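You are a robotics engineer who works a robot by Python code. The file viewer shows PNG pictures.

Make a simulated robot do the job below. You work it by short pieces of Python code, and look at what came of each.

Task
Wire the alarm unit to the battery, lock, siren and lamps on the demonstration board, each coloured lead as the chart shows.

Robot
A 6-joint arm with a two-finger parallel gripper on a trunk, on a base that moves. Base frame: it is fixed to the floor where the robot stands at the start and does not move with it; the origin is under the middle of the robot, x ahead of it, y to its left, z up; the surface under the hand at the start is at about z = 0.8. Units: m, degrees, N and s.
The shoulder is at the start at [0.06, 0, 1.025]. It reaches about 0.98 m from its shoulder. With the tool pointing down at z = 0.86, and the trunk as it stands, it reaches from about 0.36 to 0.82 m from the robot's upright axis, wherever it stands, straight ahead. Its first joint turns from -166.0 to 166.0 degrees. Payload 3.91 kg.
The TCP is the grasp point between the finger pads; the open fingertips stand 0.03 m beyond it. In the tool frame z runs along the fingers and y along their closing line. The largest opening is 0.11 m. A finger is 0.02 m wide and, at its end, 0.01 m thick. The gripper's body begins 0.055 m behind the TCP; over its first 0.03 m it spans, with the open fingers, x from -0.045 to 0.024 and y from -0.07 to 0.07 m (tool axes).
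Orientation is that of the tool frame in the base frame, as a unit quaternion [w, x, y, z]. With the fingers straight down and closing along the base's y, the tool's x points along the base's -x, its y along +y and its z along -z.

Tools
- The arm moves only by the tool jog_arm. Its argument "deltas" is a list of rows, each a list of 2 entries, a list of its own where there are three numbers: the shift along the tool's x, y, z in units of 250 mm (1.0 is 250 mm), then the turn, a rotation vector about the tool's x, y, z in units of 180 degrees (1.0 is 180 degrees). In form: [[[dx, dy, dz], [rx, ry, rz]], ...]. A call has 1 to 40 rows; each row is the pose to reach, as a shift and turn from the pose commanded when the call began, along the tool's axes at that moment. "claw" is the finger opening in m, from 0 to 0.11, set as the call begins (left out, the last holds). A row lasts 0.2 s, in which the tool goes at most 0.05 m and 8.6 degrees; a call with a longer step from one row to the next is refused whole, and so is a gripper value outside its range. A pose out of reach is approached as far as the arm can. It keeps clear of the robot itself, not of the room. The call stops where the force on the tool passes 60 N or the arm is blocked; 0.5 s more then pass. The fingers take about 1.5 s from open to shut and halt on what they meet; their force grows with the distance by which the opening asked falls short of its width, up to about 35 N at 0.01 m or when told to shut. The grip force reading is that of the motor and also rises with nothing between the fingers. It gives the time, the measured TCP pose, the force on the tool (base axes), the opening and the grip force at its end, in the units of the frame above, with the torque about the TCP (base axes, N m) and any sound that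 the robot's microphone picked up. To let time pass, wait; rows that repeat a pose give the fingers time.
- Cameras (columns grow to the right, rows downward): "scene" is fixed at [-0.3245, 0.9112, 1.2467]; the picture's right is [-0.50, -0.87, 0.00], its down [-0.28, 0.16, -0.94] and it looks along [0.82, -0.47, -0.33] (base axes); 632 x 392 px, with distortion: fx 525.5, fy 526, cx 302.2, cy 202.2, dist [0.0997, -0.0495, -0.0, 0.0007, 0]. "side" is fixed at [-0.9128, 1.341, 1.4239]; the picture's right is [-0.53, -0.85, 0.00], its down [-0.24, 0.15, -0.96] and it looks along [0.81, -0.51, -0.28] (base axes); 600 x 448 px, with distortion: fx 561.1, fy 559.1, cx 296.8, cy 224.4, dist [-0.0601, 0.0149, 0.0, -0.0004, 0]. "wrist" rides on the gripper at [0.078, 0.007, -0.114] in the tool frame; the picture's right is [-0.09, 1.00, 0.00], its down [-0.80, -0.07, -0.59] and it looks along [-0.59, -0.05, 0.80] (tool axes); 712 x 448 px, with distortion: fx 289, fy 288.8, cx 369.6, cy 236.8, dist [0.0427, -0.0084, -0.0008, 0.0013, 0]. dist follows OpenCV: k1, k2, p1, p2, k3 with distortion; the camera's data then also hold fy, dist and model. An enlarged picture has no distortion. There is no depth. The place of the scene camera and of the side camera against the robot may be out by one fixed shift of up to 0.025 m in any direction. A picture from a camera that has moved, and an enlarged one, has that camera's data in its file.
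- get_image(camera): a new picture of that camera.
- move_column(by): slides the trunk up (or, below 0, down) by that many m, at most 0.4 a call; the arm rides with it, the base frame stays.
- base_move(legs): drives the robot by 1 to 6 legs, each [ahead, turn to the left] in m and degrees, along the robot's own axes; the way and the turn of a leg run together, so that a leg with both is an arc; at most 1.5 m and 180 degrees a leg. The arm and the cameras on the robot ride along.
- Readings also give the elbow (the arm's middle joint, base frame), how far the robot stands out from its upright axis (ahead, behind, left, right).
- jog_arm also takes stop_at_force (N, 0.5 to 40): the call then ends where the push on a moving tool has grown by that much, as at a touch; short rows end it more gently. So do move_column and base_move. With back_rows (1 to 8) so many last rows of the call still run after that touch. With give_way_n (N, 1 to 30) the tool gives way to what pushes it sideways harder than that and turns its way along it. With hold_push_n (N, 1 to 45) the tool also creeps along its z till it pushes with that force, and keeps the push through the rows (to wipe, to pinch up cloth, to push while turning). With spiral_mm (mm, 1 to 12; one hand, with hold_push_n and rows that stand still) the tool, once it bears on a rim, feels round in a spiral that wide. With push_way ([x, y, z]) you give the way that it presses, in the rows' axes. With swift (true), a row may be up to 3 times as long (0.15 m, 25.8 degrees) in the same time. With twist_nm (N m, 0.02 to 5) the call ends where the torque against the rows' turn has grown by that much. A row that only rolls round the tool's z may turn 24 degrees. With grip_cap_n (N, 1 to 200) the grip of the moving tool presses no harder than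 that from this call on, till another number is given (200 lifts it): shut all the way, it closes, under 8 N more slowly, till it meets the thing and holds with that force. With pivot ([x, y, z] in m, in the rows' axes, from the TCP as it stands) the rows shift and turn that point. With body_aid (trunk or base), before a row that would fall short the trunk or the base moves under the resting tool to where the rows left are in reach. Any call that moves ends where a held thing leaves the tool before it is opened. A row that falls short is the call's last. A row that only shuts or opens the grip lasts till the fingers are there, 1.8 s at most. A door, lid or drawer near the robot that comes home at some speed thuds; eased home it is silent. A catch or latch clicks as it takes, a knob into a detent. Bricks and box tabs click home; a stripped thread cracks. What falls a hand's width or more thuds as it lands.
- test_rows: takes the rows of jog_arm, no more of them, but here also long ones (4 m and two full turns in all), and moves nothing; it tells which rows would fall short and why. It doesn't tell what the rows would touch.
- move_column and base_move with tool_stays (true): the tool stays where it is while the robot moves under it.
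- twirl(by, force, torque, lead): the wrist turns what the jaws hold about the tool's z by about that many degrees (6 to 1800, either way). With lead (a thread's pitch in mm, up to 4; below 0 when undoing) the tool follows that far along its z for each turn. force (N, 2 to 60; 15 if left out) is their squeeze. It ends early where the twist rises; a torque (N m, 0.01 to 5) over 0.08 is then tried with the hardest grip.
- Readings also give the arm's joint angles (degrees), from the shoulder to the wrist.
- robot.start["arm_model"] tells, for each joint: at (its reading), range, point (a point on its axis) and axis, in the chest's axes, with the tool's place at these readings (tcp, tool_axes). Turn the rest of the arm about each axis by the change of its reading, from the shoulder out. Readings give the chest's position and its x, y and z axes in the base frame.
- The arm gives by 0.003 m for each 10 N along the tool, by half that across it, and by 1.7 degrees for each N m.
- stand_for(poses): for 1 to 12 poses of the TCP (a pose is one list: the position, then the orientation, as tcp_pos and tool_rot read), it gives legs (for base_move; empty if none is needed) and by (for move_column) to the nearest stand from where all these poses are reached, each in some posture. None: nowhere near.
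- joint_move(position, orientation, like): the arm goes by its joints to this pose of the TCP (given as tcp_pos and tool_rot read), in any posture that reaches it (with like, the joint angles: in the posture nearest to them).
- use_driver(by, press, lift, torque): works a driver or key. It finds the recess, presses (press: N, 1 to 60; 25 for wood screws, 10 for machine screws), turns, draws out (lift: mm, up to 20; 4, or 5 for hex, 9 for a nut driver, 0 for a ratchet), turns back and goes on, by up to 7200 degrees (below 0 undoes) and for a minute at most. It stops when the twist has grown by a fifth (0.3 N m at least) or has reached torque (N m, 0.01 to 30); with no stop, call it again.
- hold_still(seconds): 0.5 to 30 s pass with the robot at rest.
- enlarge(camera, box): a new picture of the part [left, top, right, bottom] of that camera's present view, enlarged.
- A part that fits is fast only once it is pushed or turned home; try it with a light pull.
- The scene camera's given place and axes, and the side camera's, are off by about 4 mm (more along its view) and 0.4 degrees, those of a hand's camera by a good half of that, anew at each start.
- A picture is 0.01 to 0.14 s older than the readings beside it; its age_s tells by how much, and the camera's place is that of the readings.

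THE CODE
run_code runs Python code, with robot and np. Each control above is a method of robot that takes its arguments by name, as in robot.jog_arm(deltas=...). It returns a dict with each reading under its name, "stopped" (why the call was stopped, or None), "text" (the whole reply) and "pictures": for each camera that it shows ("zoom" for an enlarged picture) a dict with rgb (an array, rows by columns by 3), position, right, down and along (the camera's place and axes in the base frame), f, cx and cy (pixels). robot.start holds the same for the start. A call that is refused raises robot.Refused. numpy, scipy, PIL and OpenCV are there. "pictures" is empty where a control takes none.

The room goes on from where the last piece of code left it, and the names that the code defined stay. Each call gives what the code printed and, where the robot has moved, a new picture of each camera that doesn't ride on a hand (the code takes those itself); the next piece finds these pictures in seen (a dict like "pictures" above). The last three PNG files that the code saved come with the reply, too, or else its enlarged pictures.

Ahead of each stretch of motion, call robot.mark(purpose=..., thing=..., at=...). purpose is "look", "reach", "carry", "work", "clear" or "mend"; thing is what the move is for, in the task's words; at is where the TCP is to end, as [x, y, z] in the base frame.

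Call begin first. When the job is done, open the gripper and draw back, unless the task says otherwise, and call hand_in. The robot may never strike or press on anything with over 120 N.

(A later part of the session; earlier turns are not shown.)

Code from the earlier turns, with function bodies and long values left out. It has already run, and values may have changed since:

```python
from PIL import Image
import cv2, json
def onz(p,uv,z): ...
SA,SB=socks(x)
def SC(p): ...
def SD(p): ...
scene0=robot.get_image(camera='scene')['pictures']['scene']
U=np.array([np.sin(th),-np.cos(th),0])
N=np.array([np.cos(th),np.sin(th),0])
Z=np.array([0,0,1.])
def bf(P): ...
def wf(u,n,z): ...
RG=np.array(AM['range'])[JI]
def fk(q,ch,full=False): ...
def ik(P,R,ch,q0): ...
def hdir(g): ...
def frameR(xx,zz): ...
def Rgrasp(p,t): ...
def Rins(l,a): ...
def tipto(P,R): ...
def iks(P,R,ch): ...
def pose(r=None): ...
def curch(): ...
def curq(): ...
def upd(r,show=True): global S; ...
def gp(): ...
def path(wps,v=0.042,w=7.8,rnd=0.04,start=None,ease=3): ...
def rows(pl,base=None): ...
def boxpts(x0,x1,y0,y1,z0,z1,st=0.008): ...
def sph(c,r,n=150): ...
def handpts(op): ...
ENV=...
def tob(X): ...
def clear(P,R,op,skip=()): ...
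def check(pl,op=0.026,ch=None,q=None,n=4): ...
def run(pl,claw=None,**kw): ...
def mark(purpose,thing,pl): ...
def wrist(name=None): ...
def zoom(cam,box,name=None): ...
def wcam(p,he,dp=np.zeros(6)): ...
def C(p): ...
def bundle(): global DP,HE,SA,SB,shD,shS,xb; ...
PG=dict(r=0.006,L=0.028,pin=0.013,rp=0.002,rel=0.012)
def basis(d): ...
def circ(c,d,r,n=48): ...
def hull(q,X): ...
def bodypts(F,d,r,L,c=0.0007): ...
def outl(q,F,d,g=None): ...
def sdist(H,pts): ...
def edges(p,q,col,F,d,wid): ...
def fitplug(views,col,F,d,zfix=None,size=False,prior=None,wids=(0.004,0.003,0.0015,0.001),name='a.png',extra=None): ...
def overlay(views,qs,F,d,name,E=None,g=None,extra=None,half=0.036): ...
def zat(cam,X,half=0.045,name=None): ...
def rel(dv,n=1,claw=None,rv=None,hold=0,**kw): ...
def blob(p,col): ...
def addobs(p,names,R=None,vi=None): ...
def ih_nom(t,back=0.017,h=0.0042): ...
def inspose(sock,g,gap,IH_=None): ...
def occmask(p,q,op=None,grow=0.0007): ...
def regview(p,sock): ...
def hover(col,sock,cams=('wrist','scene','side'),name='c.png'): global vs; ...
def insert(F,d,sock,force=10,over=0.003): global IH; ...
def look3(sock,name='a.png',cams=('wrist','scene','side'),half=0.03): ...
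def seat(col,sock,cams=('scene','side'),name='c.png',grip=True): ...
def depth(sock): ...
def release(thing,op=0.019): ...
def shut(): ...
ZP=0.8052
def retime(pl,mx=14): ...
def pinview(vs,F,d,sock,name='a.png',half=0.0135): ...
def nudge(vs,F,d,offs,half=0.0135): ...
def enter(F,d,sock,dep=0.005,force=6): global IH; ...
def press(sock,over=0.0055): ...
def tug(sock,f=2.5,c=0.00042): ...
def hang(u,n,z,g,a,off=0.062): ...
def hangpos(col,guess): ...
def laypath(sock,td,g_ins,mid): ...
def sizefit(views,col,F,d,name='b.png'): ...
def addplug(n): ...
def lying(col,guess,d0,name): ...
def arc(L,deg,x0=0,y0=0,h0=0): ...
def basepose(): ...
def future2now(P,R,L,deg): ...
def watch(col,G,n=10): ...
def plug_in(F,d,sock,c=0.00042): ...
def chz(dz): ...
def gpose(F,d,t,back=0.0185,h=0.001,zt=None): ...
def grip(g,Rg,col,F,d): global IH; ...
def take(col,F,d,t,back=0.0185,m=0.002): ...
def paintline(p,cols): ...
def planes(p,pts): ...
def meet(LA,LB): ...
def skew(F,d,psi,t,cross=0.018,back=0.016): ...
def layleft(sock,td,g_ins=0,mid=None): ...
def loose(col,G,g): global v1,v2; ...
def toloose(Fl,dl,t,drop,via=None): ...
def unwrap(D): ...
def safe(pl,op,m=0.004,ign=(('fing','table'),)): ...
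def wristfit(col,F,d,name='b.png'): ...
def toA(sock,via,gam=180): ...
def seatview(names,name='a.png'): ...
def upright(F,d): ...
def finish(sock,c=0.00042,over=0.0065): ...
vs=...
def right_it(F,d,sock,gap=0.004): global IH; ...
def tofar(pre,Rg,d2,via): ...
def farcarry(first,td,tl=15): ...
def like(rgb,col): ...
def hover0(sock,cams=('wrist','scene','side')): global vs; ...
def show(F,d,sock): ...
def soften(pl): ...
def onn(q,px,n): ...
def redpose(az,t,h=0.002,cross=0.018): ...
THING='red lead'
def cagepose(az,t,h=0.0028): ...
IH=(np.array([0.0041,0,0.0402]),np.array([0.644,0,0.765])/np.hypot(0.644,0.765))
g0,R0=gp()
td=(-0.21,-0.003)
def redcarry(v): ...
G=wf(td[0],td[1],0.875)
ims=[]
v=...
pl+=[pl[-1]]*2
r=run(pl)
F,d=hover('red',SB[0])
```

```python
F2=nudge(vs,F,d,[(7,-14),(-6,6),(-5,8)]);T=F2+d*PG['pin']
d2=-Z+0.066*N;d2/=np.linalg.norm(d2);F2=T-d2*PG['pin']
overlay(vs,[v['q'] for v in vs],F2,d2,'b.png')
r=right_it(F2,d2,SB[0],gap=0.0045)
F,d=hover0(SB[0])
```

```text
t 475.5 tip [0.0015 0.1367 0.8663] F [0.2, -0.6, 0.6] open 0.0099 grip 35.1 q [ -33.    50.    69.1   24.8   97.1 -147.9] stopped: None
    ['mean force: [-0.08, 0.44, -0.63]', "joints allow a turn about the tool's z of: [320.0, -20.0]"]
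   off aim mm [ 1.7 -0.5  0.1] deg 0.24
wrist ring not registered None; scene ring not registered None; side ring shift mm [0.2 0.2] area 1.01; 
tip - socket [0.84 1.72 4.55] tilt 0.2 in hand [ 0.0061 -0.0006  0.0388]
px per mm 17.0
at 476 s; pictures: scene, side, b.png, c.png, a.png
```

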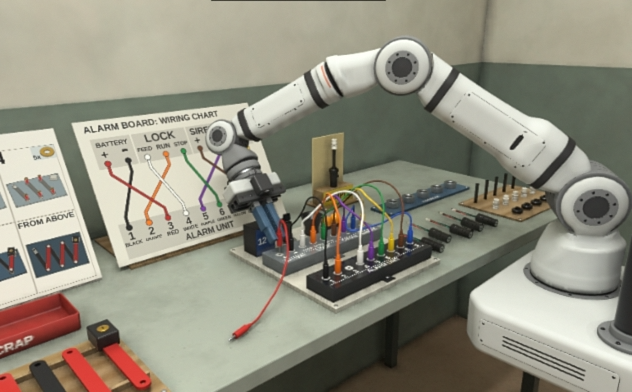

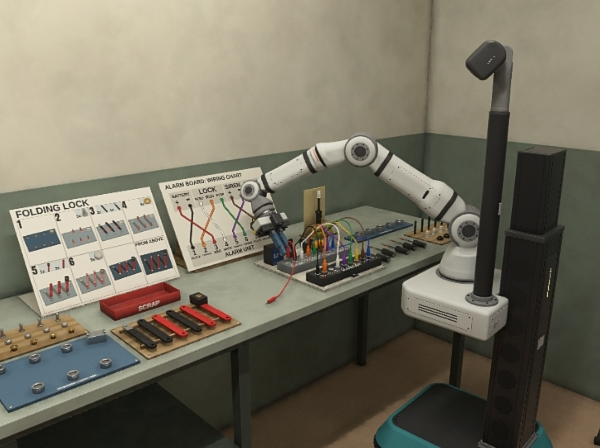

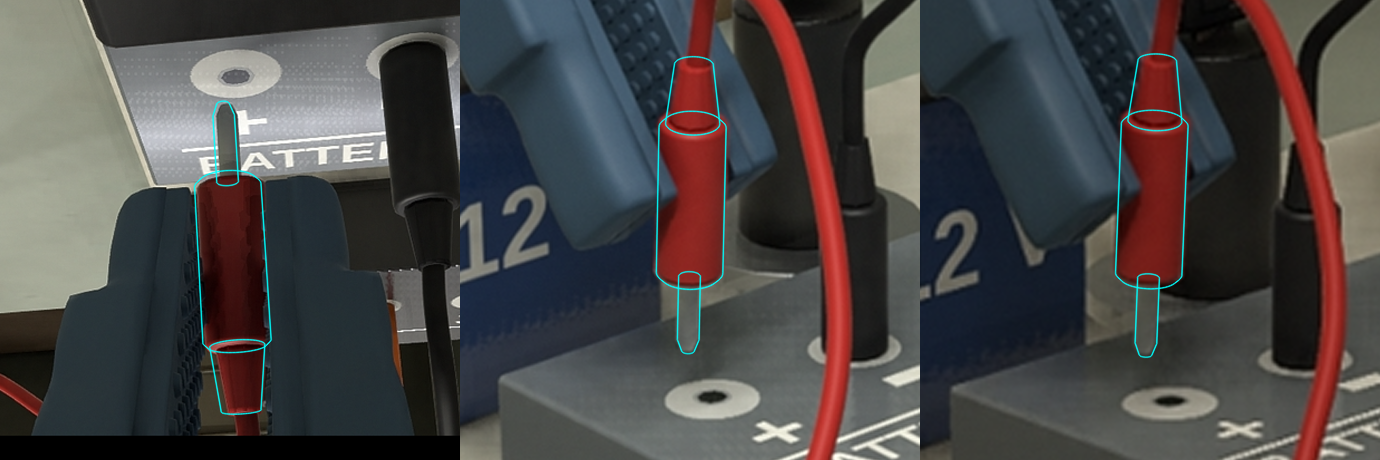

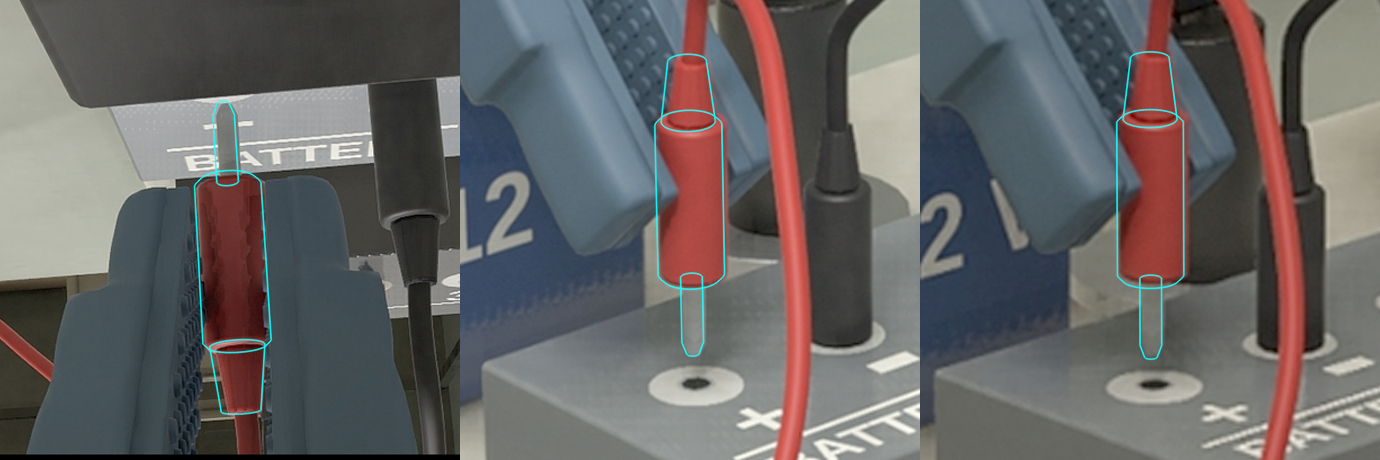

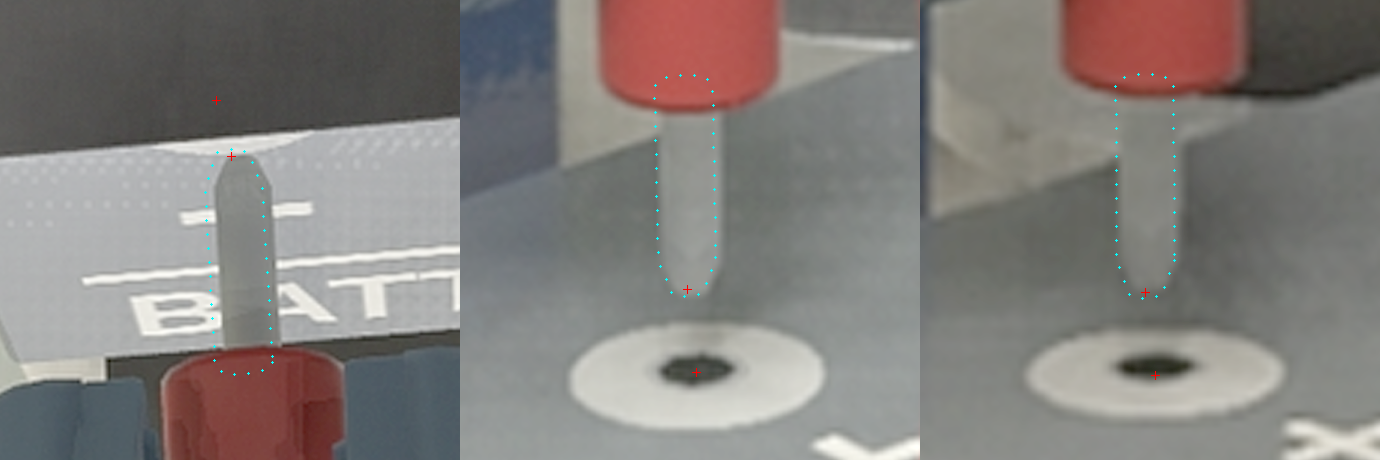

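```python
F2=nudge(vs,F,d,[(-3,12),(5,-2),(5,4)])
P,R=pose();cl=sorted(clear(P-0.0175*Z,R,0.01));print([(a_,b_,round(float(c),4)) for c,a_,b_ in cl][:6])
if cl[0][0]>0.001:
    ok=plug_in(F2,d,SB[0],c=0.00045);print(ok);look3(SB[0],cams=('scene','side'))
```

```text
[('fing', 'blkB', 0.0037), ('fing', 'B2', 0.0072), ('fing', 'batt', 0.0176), ('body', 'batt', 0.0185), ('body', 'key', 0.0193), ('fing', 'board', 0.0307)]
   tip - socket [0.56 0.91 4.83]
t 476.5 tip [0.0015 0.1341 0.8582] F [1.2, 0.2, 1.3] open 0.0099 grip 35.0 q [ -33.1   50.4   69.6   24.8   96.2 -148.1] stopped: None
    ["joints allow a turn about the tool's z of: [320.0, -20.0]"]
   front - socket mm [ 0.57 -1.68  9.73]
t 477.9 tip [0.0001 0.1355 0.8481] F [1.9, -1.3, 13.6] open 0.0099 grip 35.4 q [ -33.1   51.7   69.2   24.9   96.  -148.7] stopped: None
    ['mean force: [1.7, -1.21, 12.59]', "joints allow a turn about the tool's z of: [320.0, -20.0]", 'heard: snap']
   front - socket mm [-0.78 -0.43 -0.32]
t 478.7 tip [0.0001 0.1354 0.8482] F [0.3, -1.0, -4.5] open 0.0099 grip 35.1 q [ -33.1   51.2   69.8   24.7   95.4 -148.6] stopped: None
    ['mean force: [-0.23, -0.97, -4.47]', "joints allow a turn about the tool's z of: [320.0, -20.0]"]
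   front - socket mm [-0.74 -0.47 -0.21]
snap True moved under pull mm 0.11
True
at 479 s; pictures: scene, side, a.png
```

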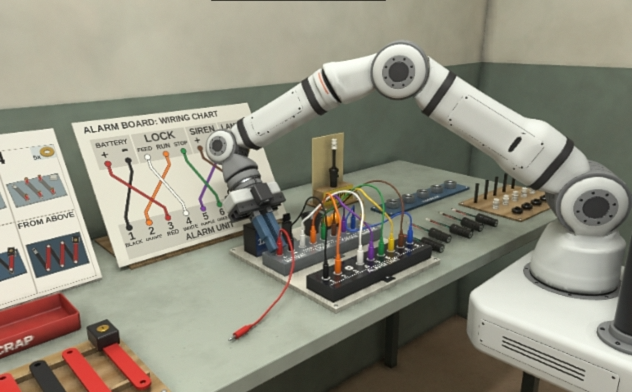

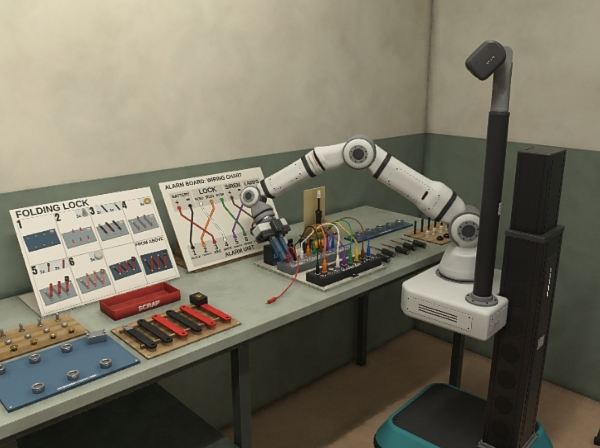

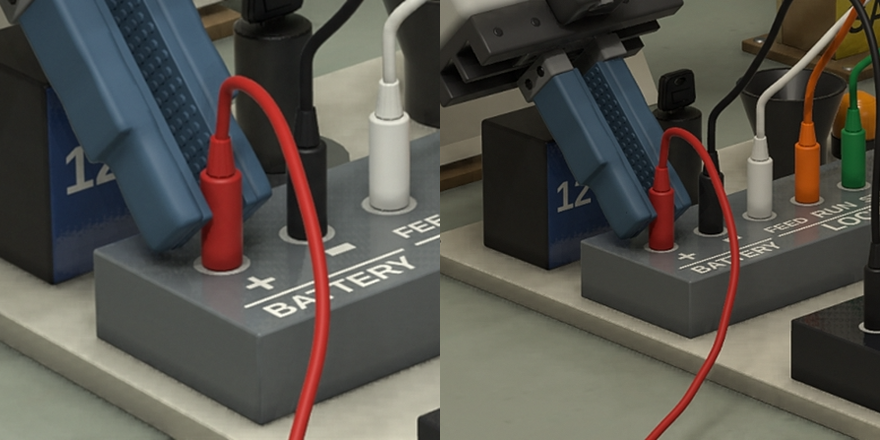

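```python
addplug('B1')
G=onz(SC(scene0),np.array([242.,331.]),0.806)
Fl,dl=loose('red',G,100)
print(np.degrees(np.arctan2(-dl@U,dl@N)))
dl0=np.array([dl[0],dl[1],0]);dl0/=np.linalg.norm(dl0)
ENV['archK']=(-0.006,0.03,0.0,0.13,0.88,0.955)
for t in (45,48,50):
    g,Rg=gpose(Fl,dl0,t);print(t,[(a_,b_,round(float(c),4)) for c,a_,b_ in sorted(clear(g-0.027*Rg[:,2],Rg,0.024))][:5])
del ENV['archK']
zat('scene',wf(0.05,0.06,0.9),0.09,'c.png')
```

```text
[-0.1797 -0.0013  0.806 ]
red front [-0.1949 -0.0041  0.8056] dir [-0.979 -0.202 -0.011] r,L 0.0052 0.0264 n [70, 70] rms 0.29
101.6443325563526
45 [('flange', 'archK', -0.0178), ('fing', 'table', 0.0005), ('flange', 'A1', 0.0334), ('body', 'table', 0.0359), ('body', 'archK', 0.0449)]
48 [('flange', 'archK', -0.0174), ('fing', 'table', 0.0005), ('flange', 'A1', 0.0254), ('body', 'table', 0.0314), ('flange', 'A2', 0.0369)]
50 [('flange', 'archK', -0.018), ('fing', 'table', 0.0005), ('flange', 'A1', 0.0204), ('body', 'table', 0.0283), ('flange', 'A2', 0.03)]
at 479 s; pictures: a.png, b.png, c.png
```

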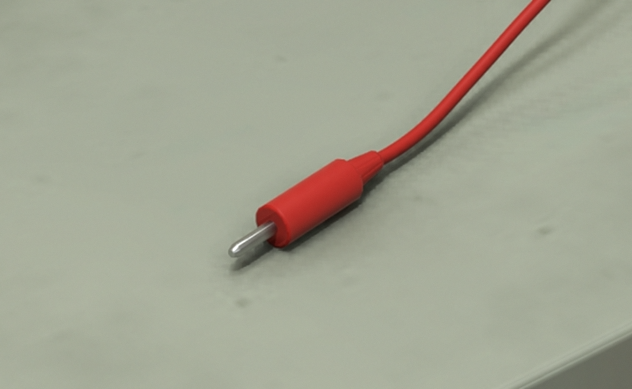

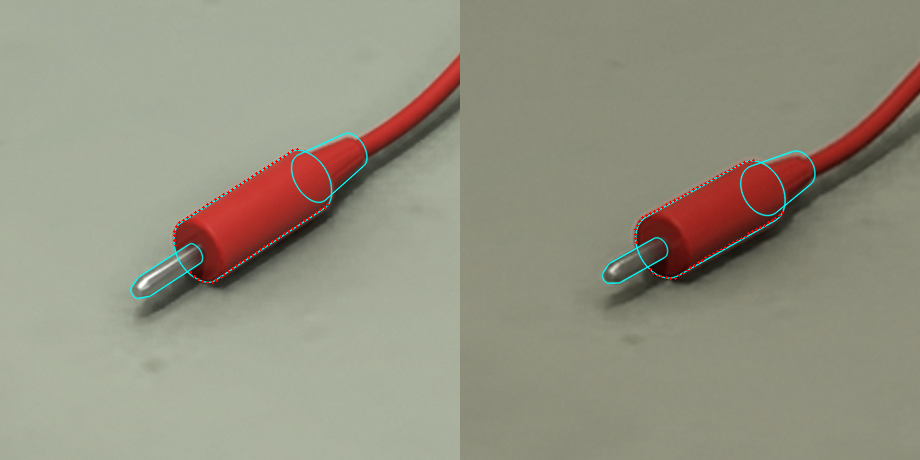

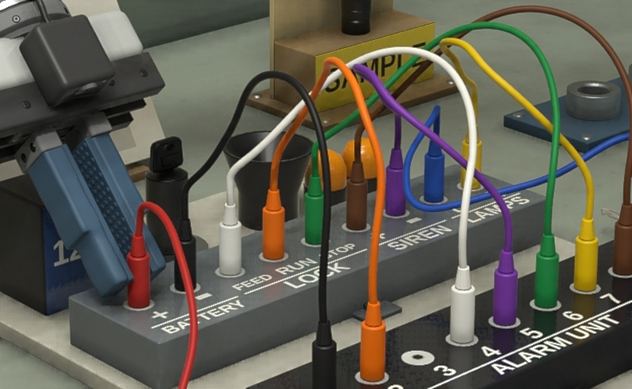

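```python
arch=np.array([wf(*p) for p in [(0,0.001,0.89),(0,0.002,0.92),(0.002,0.012,0.95),(0.008,0.04,0.965),(0.018,0.085,0.94),(0.029,0.001,0.89),(0.03,0.003,0.93),(0.034,0.02,0.96),(0.04,0.04,0.968)]])
from scipy.spatial import cKDTree
qq=np.array([-50.,35,114,104,33,41])
for t in (44,47,50):
    for psi in (0,-15,-22,-30):
        F2,d2=skew(Fl,dl0,psi,t);g,Rg=gpose(F2,d2,t);P=g-0.027*Rg[:,2]
        q,e=ik(P,Rg,curch(),qq);w=P-0.22*Rg[:,2];_,_,pts,_=fk(q,curch(),True)
        el=pts[2];u=(el-w)/np.linalg.norm(el-w);s=np.clip((arch-w)@u,0,0.3);df=np.linalg.norm(arch-w-s[:,None]*u,axis=1).min()-0.047
        print(t,psi,q.round(),'wrist',bf(w).round(3),'gap %.3f'%(np.linalg.norm(arch-w,axis=1).min()-0.06),'forearm %.3f'%df)
```

```text
44 0 [-54.  36. 109.  89.  29.  57.] wrist [-0.014  0.033  0.987] gap -0.028 forearm -0.015
44 -15 [-58.  34. 113. 114.  19.  46.] wrist [-0.011 -0.01   0.987] gap -0.015 forearm -0.002
44 -22 [-60.  33. 115. 133.  15.  34.] wrist [-0.013 -0.03   0.987] gap -0.001 forearm 0.012
44 -30 [-62.  33. 115. 162.  12.  13.] wrist [-0.019 -0.053  0.987] gap 0.018 forearm 0.031
47 0 [-53.  36. 110.  96.  31.  49.] wrist [-0.004  0.035  0.978] gap -0.041 forearm -0.028
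47 -15 [-57.  34. 115. 124.  22.  36.] wrist [-0.001 -0.011  0.978] gap -0.024 forearm -0.011
47 -22 [-59.  33. 116. 142.  19.  26.] wrist [-0.004 -0.032  0.978] gap -0.007 forearm 0.006
47 -30 [-62.  33. 117. 166.  17.   9.] wrist [-0.01  -0.056  0.978] gap 0.015 forearm 0.028
50 0 [-52.  36. 111. 102.  34.  43.] wrist [0.004 0.037 0.969] gap -0.054 forearm -0.041
50 -15 [-57.  34. 116. 130.  26.  29.] wrist [ 0.008 -0.011  0.969] gap -0.029 forearm -0.016
50 -22 [-59.  33. 118. 147.  24.  20.] wrist [ 0.005 -0.034  0.969] gap -0.010 forearm 0.003
50 -30 [-62.  33. 119. 169.  22.   7.] wrist [-0.001 -0.059  0.969] gap 0.013 forearm 0.026
at 479 s; pictures: none, as the robot has not moved
```

```python
print(RG)
t=48;psi=-22
F2,d2=skew(Fl,dl0,psi,t);g,Rg=gpose(F2,d2,t)
def toloose2():
    g0,R0=gp();b=bf(g0);e=bf(g)
    wp=[(g0-0.035*R0[:,2]+0.008*Z,R0),(wf(b[0]-0.03,0.19,0.98),Rins(hdir(-10),12)),(wf(b[0]-0.09,0.14,1.0),Rins(hdir(-95),0)),(wf(e[0]+0.03,0.06,0.96),Rins(hdir(170),0)),(g+0.075*Z,Rgrasp(hdir(108),33)),(g+0.035*Z,Rgrasp(hdir(88),46)),(g+0.022*Z,Rg)]
    return retime(path(wp,rnd=0.04,w=7.8))
pl=toloose2();print(safe(pl,0.018,m=0.001))
q=curq()
for i,(P,R) in enumerate(pl):
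    q,e=ik(P,R,curch(),q);w=P-0.22*R[:,2]
    print(i,q.round(),bf(P+0.027*R[:,2]).round(3),'gap %.3f'%(np.linalg.norm(arch-w,axis=1).min()-0.06))
```

```text
[[-164.  164.]
 [ -84.  118.]
 [   2.  147.]
 [-164.  164.]
 [-115.  115.]
 [-172.  172.]]
48 rows; ik err 0.0000 qmin [ -59.   29.   63.   -0.   18. -149.] qmax [-32.  52. 117. 139. 101.  99.] maxstep [ 2.  4.  5. 14.  7.  9.] margin 14
   clear [(('fing', 'B1'), 0.0036), (('fing', 'B2'), 0.0046), (('fing', 'blkB'), 0.0142), (('fing', 'batt'), 0.02), (('fing', 'table'), 0.0225), (('body', 'key'), 0.0277)]
True
0 [ -33.   52.   67.   25.   98. -148.] [0.    0.143 0.859] gap 0.189
1 [ -32.   51.   63.   24.  101. -146.] [-0.001  0.158  0.882] gap 0.210
2 [ -33.   48.   63.   21.   97. -143.] [-0.008  0.168  0.908] gap 0.223
3 [ -34.   44.   64.   18.   93. -139.] [-0.015  0.175  0.931] gap 0.234
4 [ -36.   41.   65.   14.   89. -135.] [-0.022  0.182  0.954] gap 0.247
5 [ -38.   38.   65.   10.   86. -130.] [-0.029  0.188  0.976] gap 0.261
6 [ -39.   37.   66.    9.   84. -122.] [-0.035  0.186  0.982] gap 0.263
7 [ -39.   36.   67.    9.   83. -113.] [-0.04   0.181  0.984] gap 0.261
8 [ -40.   35.   68.    8.   81. -105.] [-0.046  0.177  0.985] gap 0.259
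9 [-41.  35.  68.   8.  80. -96.] [-0.051  0.172  0.987] gap 0.256
10 [-42.  34.  69.   7.  79. -88.] [-0.056  0.168  0.989] gap 0.254
11 [-43.  34.  69.   6.  79. -79.] [-0.062  0.163  0.991] gap 0.253
12 [-44.  33.  69.   5.  78. -70.] [-0.067  0.159  0.992] gap 0.252
13 [-45.  33.  69.   4.  78. -61.] [-0.072  0.154  0.994] gap 0.251
14 [-46.  33.  68.   3.  78. -52.] [-0.078  0.15   0.996] gap 0.252
15 [-47.  34.  68.   1.  78. -44.] [-0.083  0.146  0.998] gap 0.253
16 [-48.  34.  67.   0.  79. -35.] [-0.088  0.141  0.999] gap 0.254
17 [-49.  34.  67.  -0.  79. -26.] [-0.094  0.135  0.998] gap 0.252
18 [-50.  34.  67.  -0.  79. -18.] [-0.098  0.129  0.994] gap 0.249
19 [-51.  34.  68.  -0.  78. -10.] [-0.103  0.122  0.991] gap 0.246
20 [-51.  34.  68.  -0.  78.  -1.] [-0.108  0.116  0.988] gap 0.244
21 [-52.  35.  68.  -0.  77.   7.] [-0.113  0.11   0.985] gap 0.241
22 [-53.  35.  68.  -0.  77.  16.] [-0.118  0.103  0.982] gap 0.239
23 [-54.  35.  69.  -0.  77.  24.] [-0.123  0.097  0.978] gap 0.237
24 [-54.  35.  69.  -0.  76.  32.] [-0.128  0.09   0.975] gap 0.235
25 [-55.  35.  69.  -0.  76.  41.] [-0.133  0.084  0.972] gap 0.234
26 [-56.  36.  69.  -0.  75.  49.] [-0.138  0.077  0.969] gap 0.232
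27 [-56.  36.  69.  -0.  75.  57.] [-0.143  0.071  0.966] gap 0.231
28 [-57.  36.  69.  -0.  75.  66.] [-0.148  0.064  0.962] gap 0.231
29 [-57.  36.  70.   1.  74.  73.] [-0.152  0.058  0.957] gap 0.227
30 [-57.  36.  72.   5.  71.  78.] [-0.156  0.051  0.949] gap 0.215
31 [-56.  35.  75.   9.  68.  82.] [-0.159  0.045  0.941] gap 0.202
32 [-56.  34.  78.  13.  64.  86.] [-0.162  0.038  0.933] gap 0.187
33 [-55.  33.  81.  17.  60.  90.] [-0.165  0.032  0.924] gap 0.170
34 [-55.  33.  85.  22.  55.  93.] [-0.169  0.025  0.916] gap 0.153
35 [-55.  32.  88.  26.  50.  96.] [-0.172  0.018  0.908] gap 0.135
36 [-55.  31.  92.  32.  46.  98.] [-0.175  0.012  0.9  ] gap 0.116
37 [-55.  30.  96.  38.  40.  99.] [-0.179  0.005  0.891] gap 0.096
38 [-55.  30. 100.  46.  35.  97.] [-0.181  0.001  0.882] gap 0.074
39 [-55.  29. 105.  60.  27.  89.] [-0.181  0.     0.869] gap 0.047
40 [-56.  29. 108.  69.  24.  82.] [-0.181  0.     0.863] gap 0.034
41 [-56.  29. 110.  81.  22.  73.] [-0.181  0.     0.856] gap 0.023
42 [-56.  29. 111.  90.  21.  66.] [-0.181  0.     0.852] gap 0.018
43 [-57.  30. 113. 100.  20.  58.] [-0.181  0.     0.848] gap 0.014
44 [-57.  30. 114. 110.  19.  50.] [-0.181  0.     0.844] gap 0.009
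45 [-58.  30. 115. 119.  19.  43.] [-0.181  0.     0.84 ] gap 0.006
46 [-59.  30. 116. 129.  19.  36.] [-0.181  0.     0.836] gap 0.005
47 [-59.  31. 117. 139.  18.  29.] [-0.181  0.     0.832] gap 0.005
at 479 s; pictures: scene, side
```

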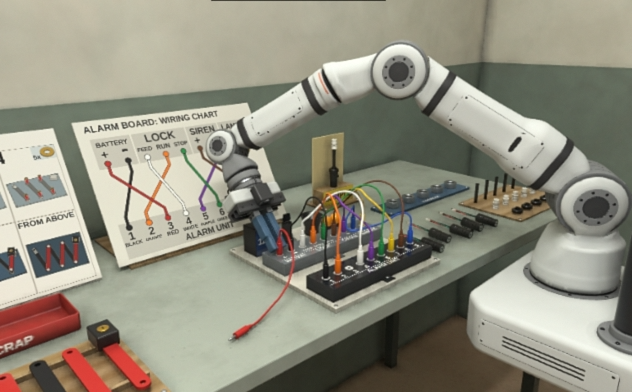

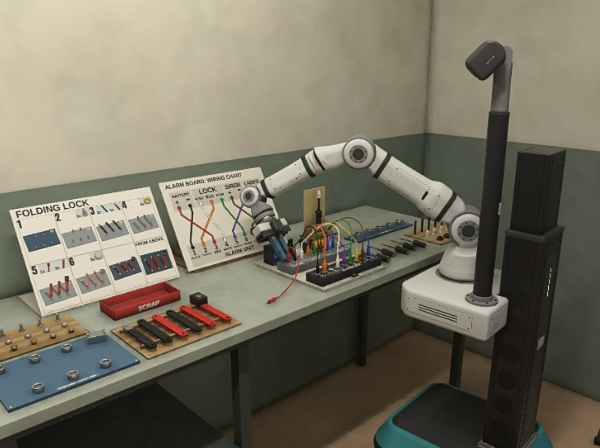

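```python
release(THING,0.017)
pl=toloose2();pl+=[pl[-1]]*2
if safe(pl,0.018,m=0.001):
    mark('reach',THING,pl)
    k=max(len(pl)-38,6)
    r=run(pl[:k])
    if not r['stopped']: r=run(soften(pl[k:]),claw=0.028)
    vr=[zat('wrist',Fl,0.04),zat('scene',Fl,0.04),zat('side',Fl,0.04)]
    for v in vr: v['occ']=occmask(v,C(v))
    Fl2,dl2=fitplug(vr,'red',Fl,dl,name='a.png',prior=lambda f,dd:[(f[2]-0.8054)/0.0003,dd[2]/0.05])
```

```text
t 480.1 tip [0.     0.1356 0.8479] F [0.4, 0.6, -0.4] open 0.0167 grip 0.1 q [ -33.1   51.4   69.6   24.7   95.6 -148.6] stopped: None
    ['mean force: [-0.34, -0.15, -0.04]', "joints allow a turn about the tool's z of: [320.0, -20.0]"]
50 rows; ik err 0.0000 qmin [ -59.   29.   63.   -0.   19. -149.] qmax [-32.  52. 117. 139. 101.  99.] maxstep [ 2.  4.  5. 14.  7.  9.] margin 14
   clear [(('fing', 'B1'), 0.0037), (('fing', 'B2'), 0.0047), (('fing', 'blkB'), 0.014), (('fing', 'batt'), 0.0196), (('fing', 'table'), 0.0225), (('body', 'key'), 0.0273)]
t 483.0 tip [-0.0611  0.1625  0.9926] F [0.0, -0.2, 0.2] open 0.0167 grip 0.0 q [-42.9  33.4  69.3   6.3  78.3 -78.9] stopped: None
    ["joints allow a turn about the tool's z of: [250.0, -90.0]"]
   off aim mm [-0.7 -1.1  1.9] deg 0.33
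t 490.8 tip [-0.1811  0.0017  0.83  ] F [-0.2, 0.2, -0.3] open 0.0275 grip 0.0 q [-59.1  30.8 116.8 138.4  18.7  28.7] stopped: None
    ['mean force: [0.23, -0.15, 0.39]', "joints allow a turn about the tool's z of: [140.0, -200.0]"]
   off aim mm [ 1.4  0.3 -1.9] deg 0.12
red front [-0.194  -0.003   0.8048] dir [-0.977 -0.212  0.   ] r,L 0.0052 0.0264 n [61, 65, 70] rms 0.52
at 491 s; pictures: scene, side, a.png
```

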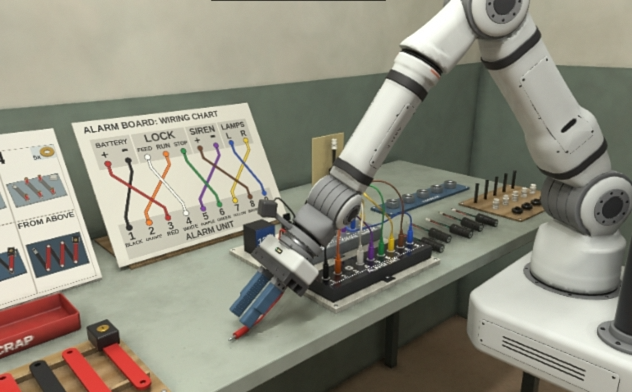

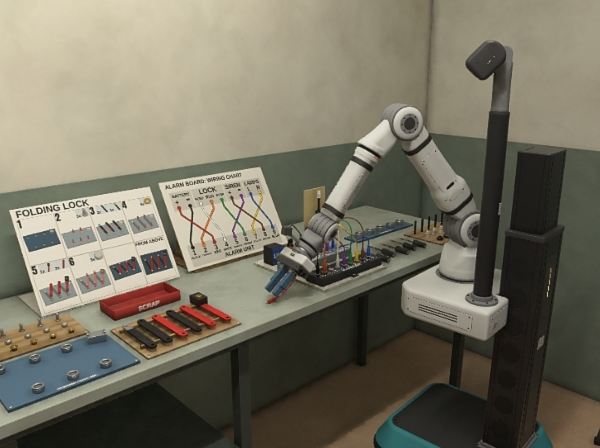

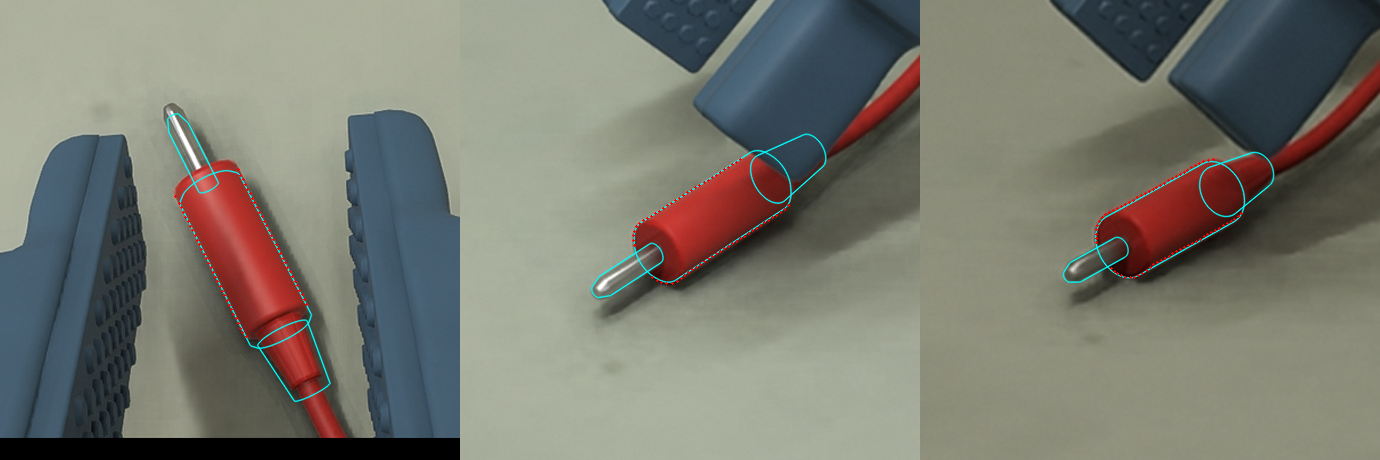

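```python
Fl=Fl2+0.0015*dl2;Fl[2]=ZP;dl0=np.array([dl2[0],dl2[1],0]);dl0/=np.linalg.norm(dl0)
F2,d2=skew(Fl,dl0,-22,48)
print(take('red',F2,d2,48,back=0.0185));print(IH)
via=[(wf(-0.14,0.025,0.91),Rgrasp(hdir(100),28)),(wf(-0.07,0.06,1.0),Rgrasp(hdir(120),10)),(wf(0.02,0.075,1.035),Rins(hdir(145),3)),(wf(0.058,0.025,1.02),Rins(hdir(172),25))]
pl=toA(SA[2],via);gh2,Rh=inspose(SA[2],180,-0.013);print(safe(pl+[(gh2-0.027*Rh[:,2],Rh)],0.0096))
top=SB[0]+0.04*Z
for P,R in pl:
    rear=P+R@IH[0]-0.037*R@IH[1];tip=P+R@IH[0]+0.013*R@IH[1]
    print(bf(tip).round(3),'span %.3f'%np.linalg.norm(rear-top),'tip-arch %.3f'%np.linalg.norm(arch-tip,axis=1).min())
```

```text
4 rows; ik err 0.0000 qmin [-59.  31. 116. 138.  19.  25.] qmax [-59.  33. 117. 142.  21.  29.] maxstep [0. 1. 0. 2. 1. 2.] margin 22
   clear [(('fing', 'table'), 0.0009), (('flange', 'A1'), 0.0245), (('body', 'table'), 0.0318), (('flange', 'A2'), 0.038), (('body', 'A1'), 0.0423), (('body', 'blkA'), 0.0427)]
t 491.8 tip [-0.1811 -0.      0.811 ] F [-0.1, 0.1, 0.4] open 0.0275 grip 0.0 q [-59.1  33.2 116.7 141.6  20.7  24.8] stopped: None
    ["joints allow a turn about the tool's z of: [150.0, -200.0]"]
   off aim mm [-1.  -0.9  0.7] deg 0.21
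   correct mm [ 1.1  1.  -1.1]
t 492.7 tip [-0.1818  0.0013  0.8096] F [0.1, 0.0, 0.5] open 0.0091 grip 35.4 q [-58.9  33.4 116.6 141.4  20.8  24.9] stopped: None
    ['mean force: [-0.35, 0.2, 0.71]', "joints allow a turn about the tool's z of: [150.0, -200.0]"]
   corner z 0.8002 in hand (array([0.0056, 0.    , 0.0397]), array([0.6703, 0.    , 0.7421]))
True
(array([0.0056, 0.    , 0.0397]), array([0.6703, 0.    , 0.7421]))
34 rows; ik err 0.0000 qmin [-76.   1.  88. -71.  16.  25.] qmax [-49.  33. 135. 141.  73. 137.] maxstep [ 4.  3.  6. 15.  9. 13.] margin 12
   clear [(('fing', 'blkA'), 0.0042), (('fing', 'A4'), 0.0089), (('fing', 'A2'), 0.009), (('fing', 'table'), 0.009), (('flange', 'A1'), 0.029), (('fing', 'board'), 0.0312)]
True
[-0.206  0.006  0.814] span 0.215 tip-arch 0.219
[-0.202  0.006  0.832] span 0.208 tip-arch 0.210
[-0.199  0.007  0.839] span 0.203 tip-arch 0.206
[-0.196  0.008  0.846] span 0.198 tip-arch 0.201
[-0.194  0.008  0.854] span 0.194 tip-arch 0.197
[-0.19   0.01   0.859] span 0.189 tip-arch 0.193
[-0.187  0.011  0.864] span 0.184 tip-arch 0.189
[-0.184  0.012  0.868] span 0.180 tip-arch 0.185
[-0.179  0.014  0.875] span 0.174 tip-arch 0.180
[-0.174  0.017  0.882] span 0.169 tip-arch 0.175
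[-0.161  0.022  0.898] span 0.158 tip-arch 0.163
[-0.144  0.028  0.917] span 0.149 tip-arch 0.147
[-0.126  0.035  0.936] span 0.145 tip-arch 0.131
[-0.108  0.042  0.956] span 0.147 tip-arch 0.115
[-0.089  0.049  0.975] span 0.153 tip-arch 0.098
[-0.064  0.054  0.987] span 0.158 tip-arch 0.076
[-0.037  0.057  0.996] span 0.163 tip-arch 0.057
[-0.011  0.061  1.004] span 0.172 tip-arch 0.048
[0.011 0.061 1.01 ] span 0.181 tip-arch 0.049
[0.024 0.053 1.007] span 0.185 tip-arch 0.044
[0.034 0.044 1.003] span 0.188 tip-arch 0.036
[0.044 0.035 0.999] span 0.192 tip-arch 0.032
[0.053 0.025 0.994] span 0.197 tip-arch 0.033
[0.058 0.012 0.979] span 0.195 tip-arch 0.031
[ 0.058 -0.002  0.959] span 0.192 tip-arch 0.033
[ 0.058 -0.016  0.939] span 0.191 tip-arch 0.035
[ 0.058 -0.028  0.918] span 0.192 tip-arch 0.043
[ 0.058 -0.022  0.893] span 0.177 tip-arch 0.037
[ 0.058 -0.009  0.869] span 0.158 tip-arch 0.037
[ 0.058 -0.002  0.852] span 0.148 tip-arch 0.048
[0.058 0.001 0.844] span 0.144 tip-arch 0.055
[0.058 0.001 0.844] span 0.144 tip-arch 0.055
[0.058 0.001 0.844] span 0.144 tip-arch 0.055
at 493 s; pictures: scene, side, c.png
```

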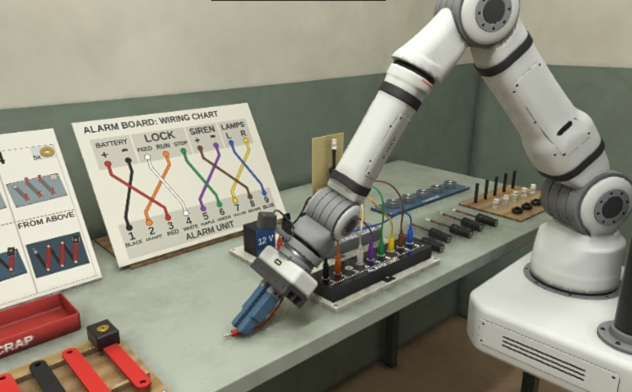

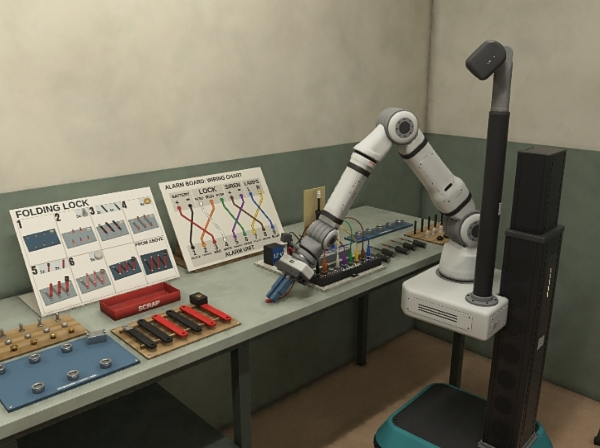

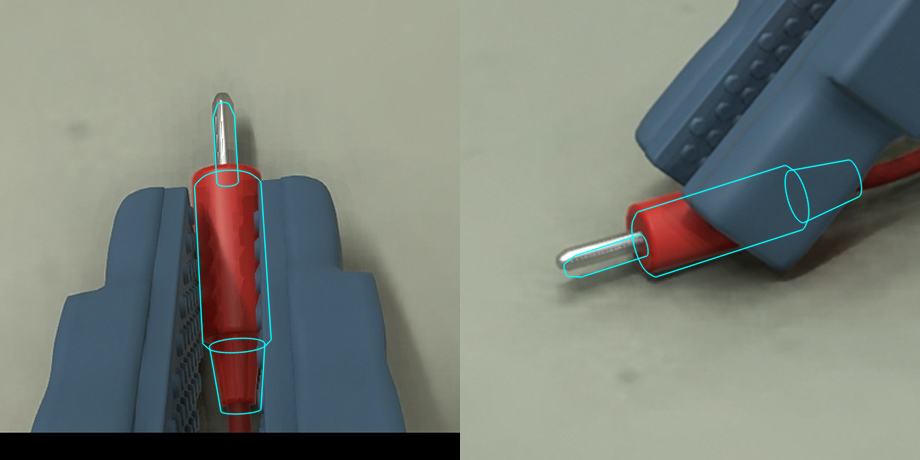

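```python
P,R=pose();F0=P+R@(IH[0]+0.001*IH[1]);d0=R@IH[1]
vr=[zat('wrist',F0,0.04),zat('scene',F0,0.04),zat('side',F0,0.04)]
for v in vr: v['occ']=occmask(v,C(v))
Fe,de=fitplug(vr,'red',F0,d0,name='b.png',wids=(0.0025,0.0015,0.001),prior=lambda f,dd:list((f-F0)/0.002)+[(dd@R[:,1])/0.01]+list((dd-d0)/0.04))
Ft=R.T@(Fe-P);dt=R.T@de;print(Ft,dt);Ft[1]=0;dt[1]=0;dt/=np.linalg.norm(dt)
if np.linalg.norm(Ft-IH[0])<0.003 and np.linalg.norm(dt-IH[1])<0.07: IH=(Ft,dt)
else: IH=(IH[0]+0.0012*IH[1],IH[1])
pl=toA(SA[2],via)
if safe(pl,0.0096):
    mark('carry',THING,pl);r=run(pl)
    F,d=hover0(SA[2])
```

```text
red front [-0.1957  0.0036  0.8066] dir [-0.984  0.171  0.041] r,L 0.0052 0.0264 n [9, 33, 35] rms 0.37
[ 0.0072 -0.      0.0395] [0.6999 0.0023 0.7142]
33 rows; ik err 0.0000 qmin [-77.   1.  88. -70.  16.  25.] qmax [-49.  33. 135. 141.  73. 136.] maxstep [ 5.  3.  6. 15.  9. 13.] margin 12
   clear [(('fing', 'A4'), 0.0089), (('fing', 'A2'), 0.009), (('fing', 'table'), 0.009), (('fing', 'blkA'), 0.0258), (('flange', 'A1'), 0.029), (('fing', 'A1'), 0.0365)]
t 499.6 tip [ 0.0589 -0.0028  0.8713] F [-0.4, 0.7, 0.1] open 0.0092 grip 34.6 q [-73.5  13.7 135.  -70.4  46.4 135.6] stopped: None
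    ['mean force: [0.14, -0.25, -0.57]', "joints allow a turn about the tool's z of: [30.0, -300.0]"]
   off aim mm [-0.3 -0.7  0.4] deg 0.19
wrist ring shift mm [-0.6 -0.8] area 1.00; scene ring shift mm [-0.1  0. ] area 1.00; side ring shift mm [-0. -0.] area 1.00; 
tip - socket [ 0.62 -0.56  8.34] tilt 0.2 in hand [0.0072 0.     0.0395]
px per mm 17.0
at 500 s; pictures: scene, side, b.png, c.png, a.png
```

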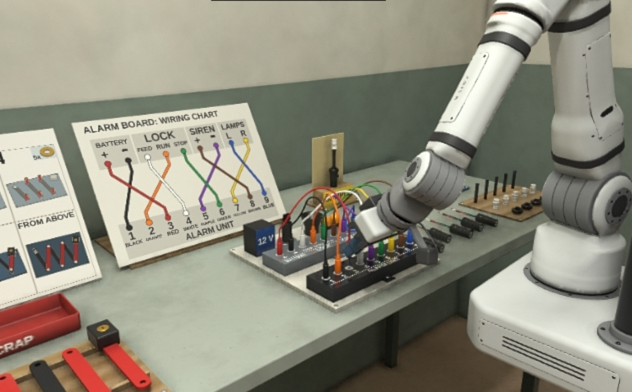

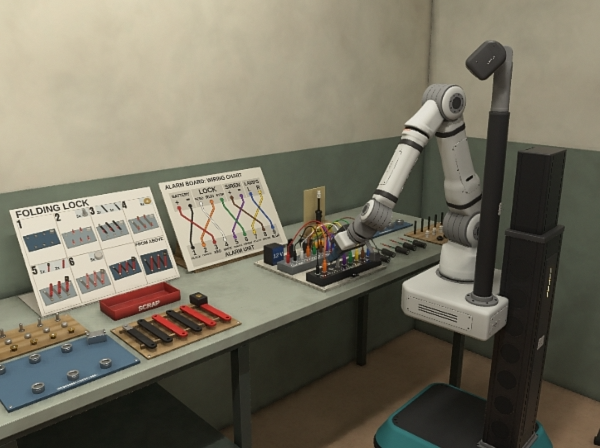

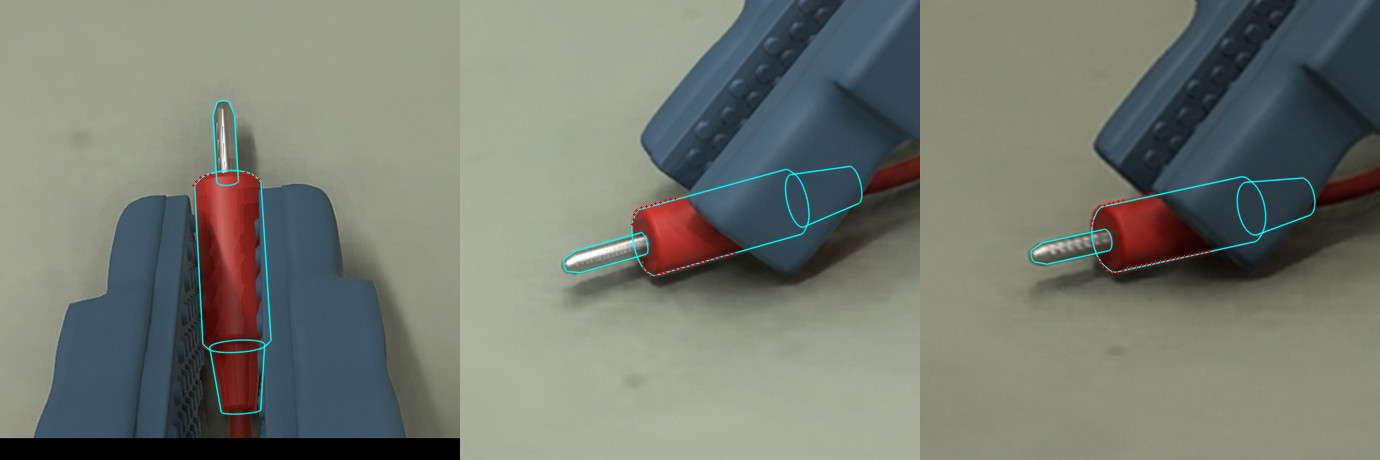

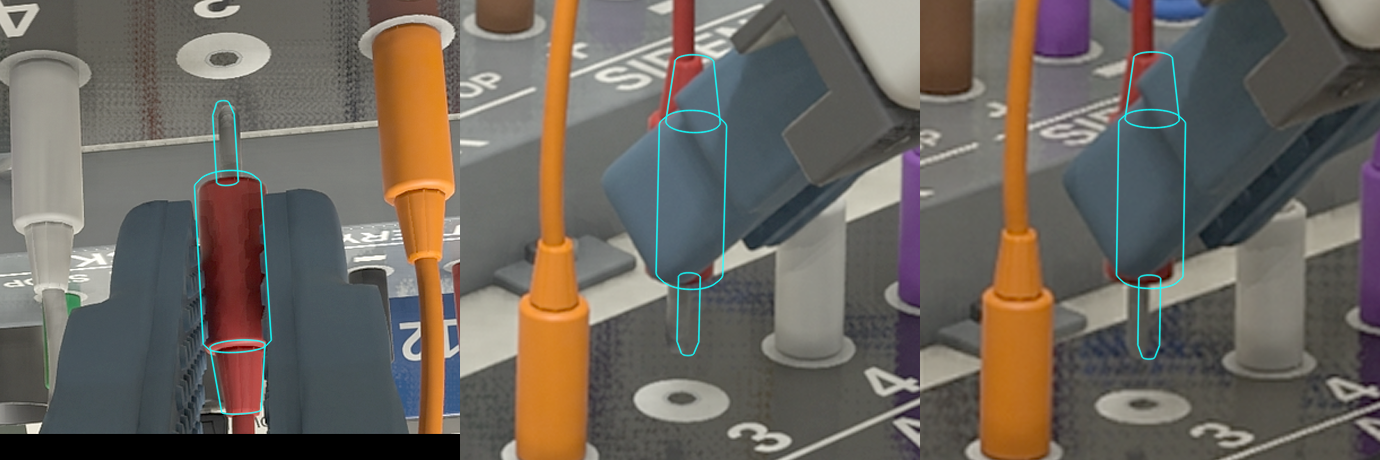

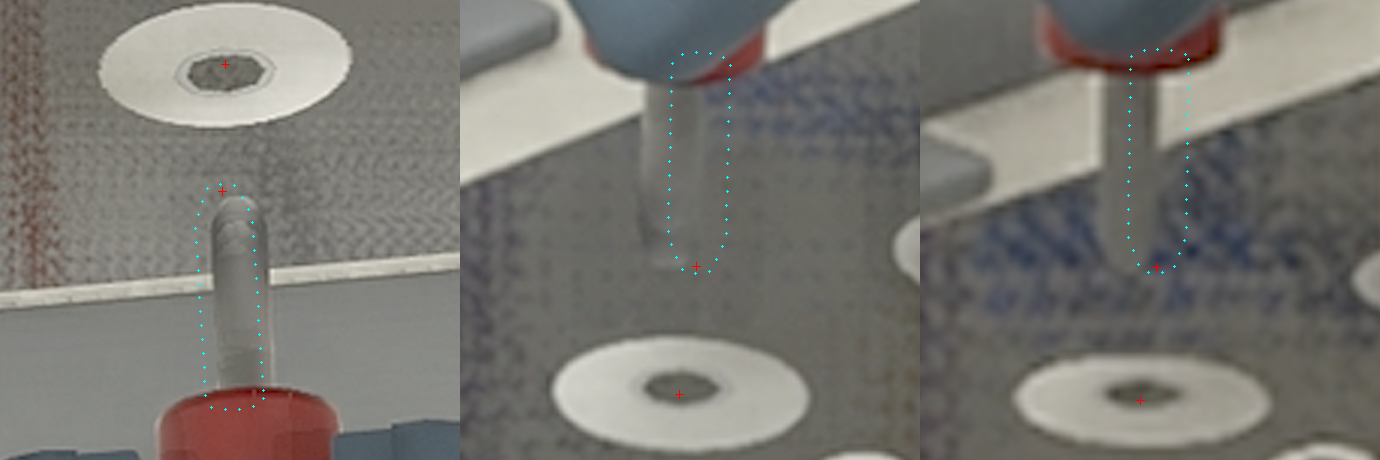

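```python
F2=nudge(vs,F,d,[(14,11),(-28,-3),(-31,-2)]);pinview(vs,F2,d,SA[2],'c.png')
ok=plug_in(F2,d,SA[2],c=0.0004);print(ok);look3(SA[2]);seatview(['A1','A2','A3','A4'],'b.png')
```

```text
px per mm 17.0
   tip - socket [-0.1   1.11  8.23]
t 500.9 tip [ 0.0584 -0.0035  0.8601] F [-0.6, -0.3, 2.2] open 0.0092 grip 35.0 q [-73.8  15.3 135.4 -72.1  45.9 138.3] stopped: None
    ["joints allow a turn about the tool's z of: [30.0, -310.0]"]
   front - socket mm [-0.56  0.48 10.13]
t 502.3 tip [ 0.059  -0.0041  0.8501] F [4.7, -1.6, 15.6] open 0.0092 grip 35.7 q [-74.3  17.3 135.7 -74.5  46.3 141.9] stopped: None
    ['mean force: [4.19, -1.38, 15.32]', "joints allow a turn about the tool's z of: [30.0, -310.0]", 'heard: snap']
   front - socket mm [0.05 0.04 0.18]
t 503.2 tip [ 0.0587 -0.0031  0.8501] F [-0.4, -2.5, -3.2] open 0.0092 grip 34.8 q [-73.7  16.7 135.5 -73.2  45.3 140. ] stopped: None
    ['mean force: [-0.74, -1.87, -2.0]', "joints allow a turn about the tool's z of: [30.0, -310.0]"]
   front - socket mm [-0.29  0.75  0.01]
snap True moved under pull mm -0.17
True
at 503 s; pictures: scene, side, c.png, a.png, b.png
```

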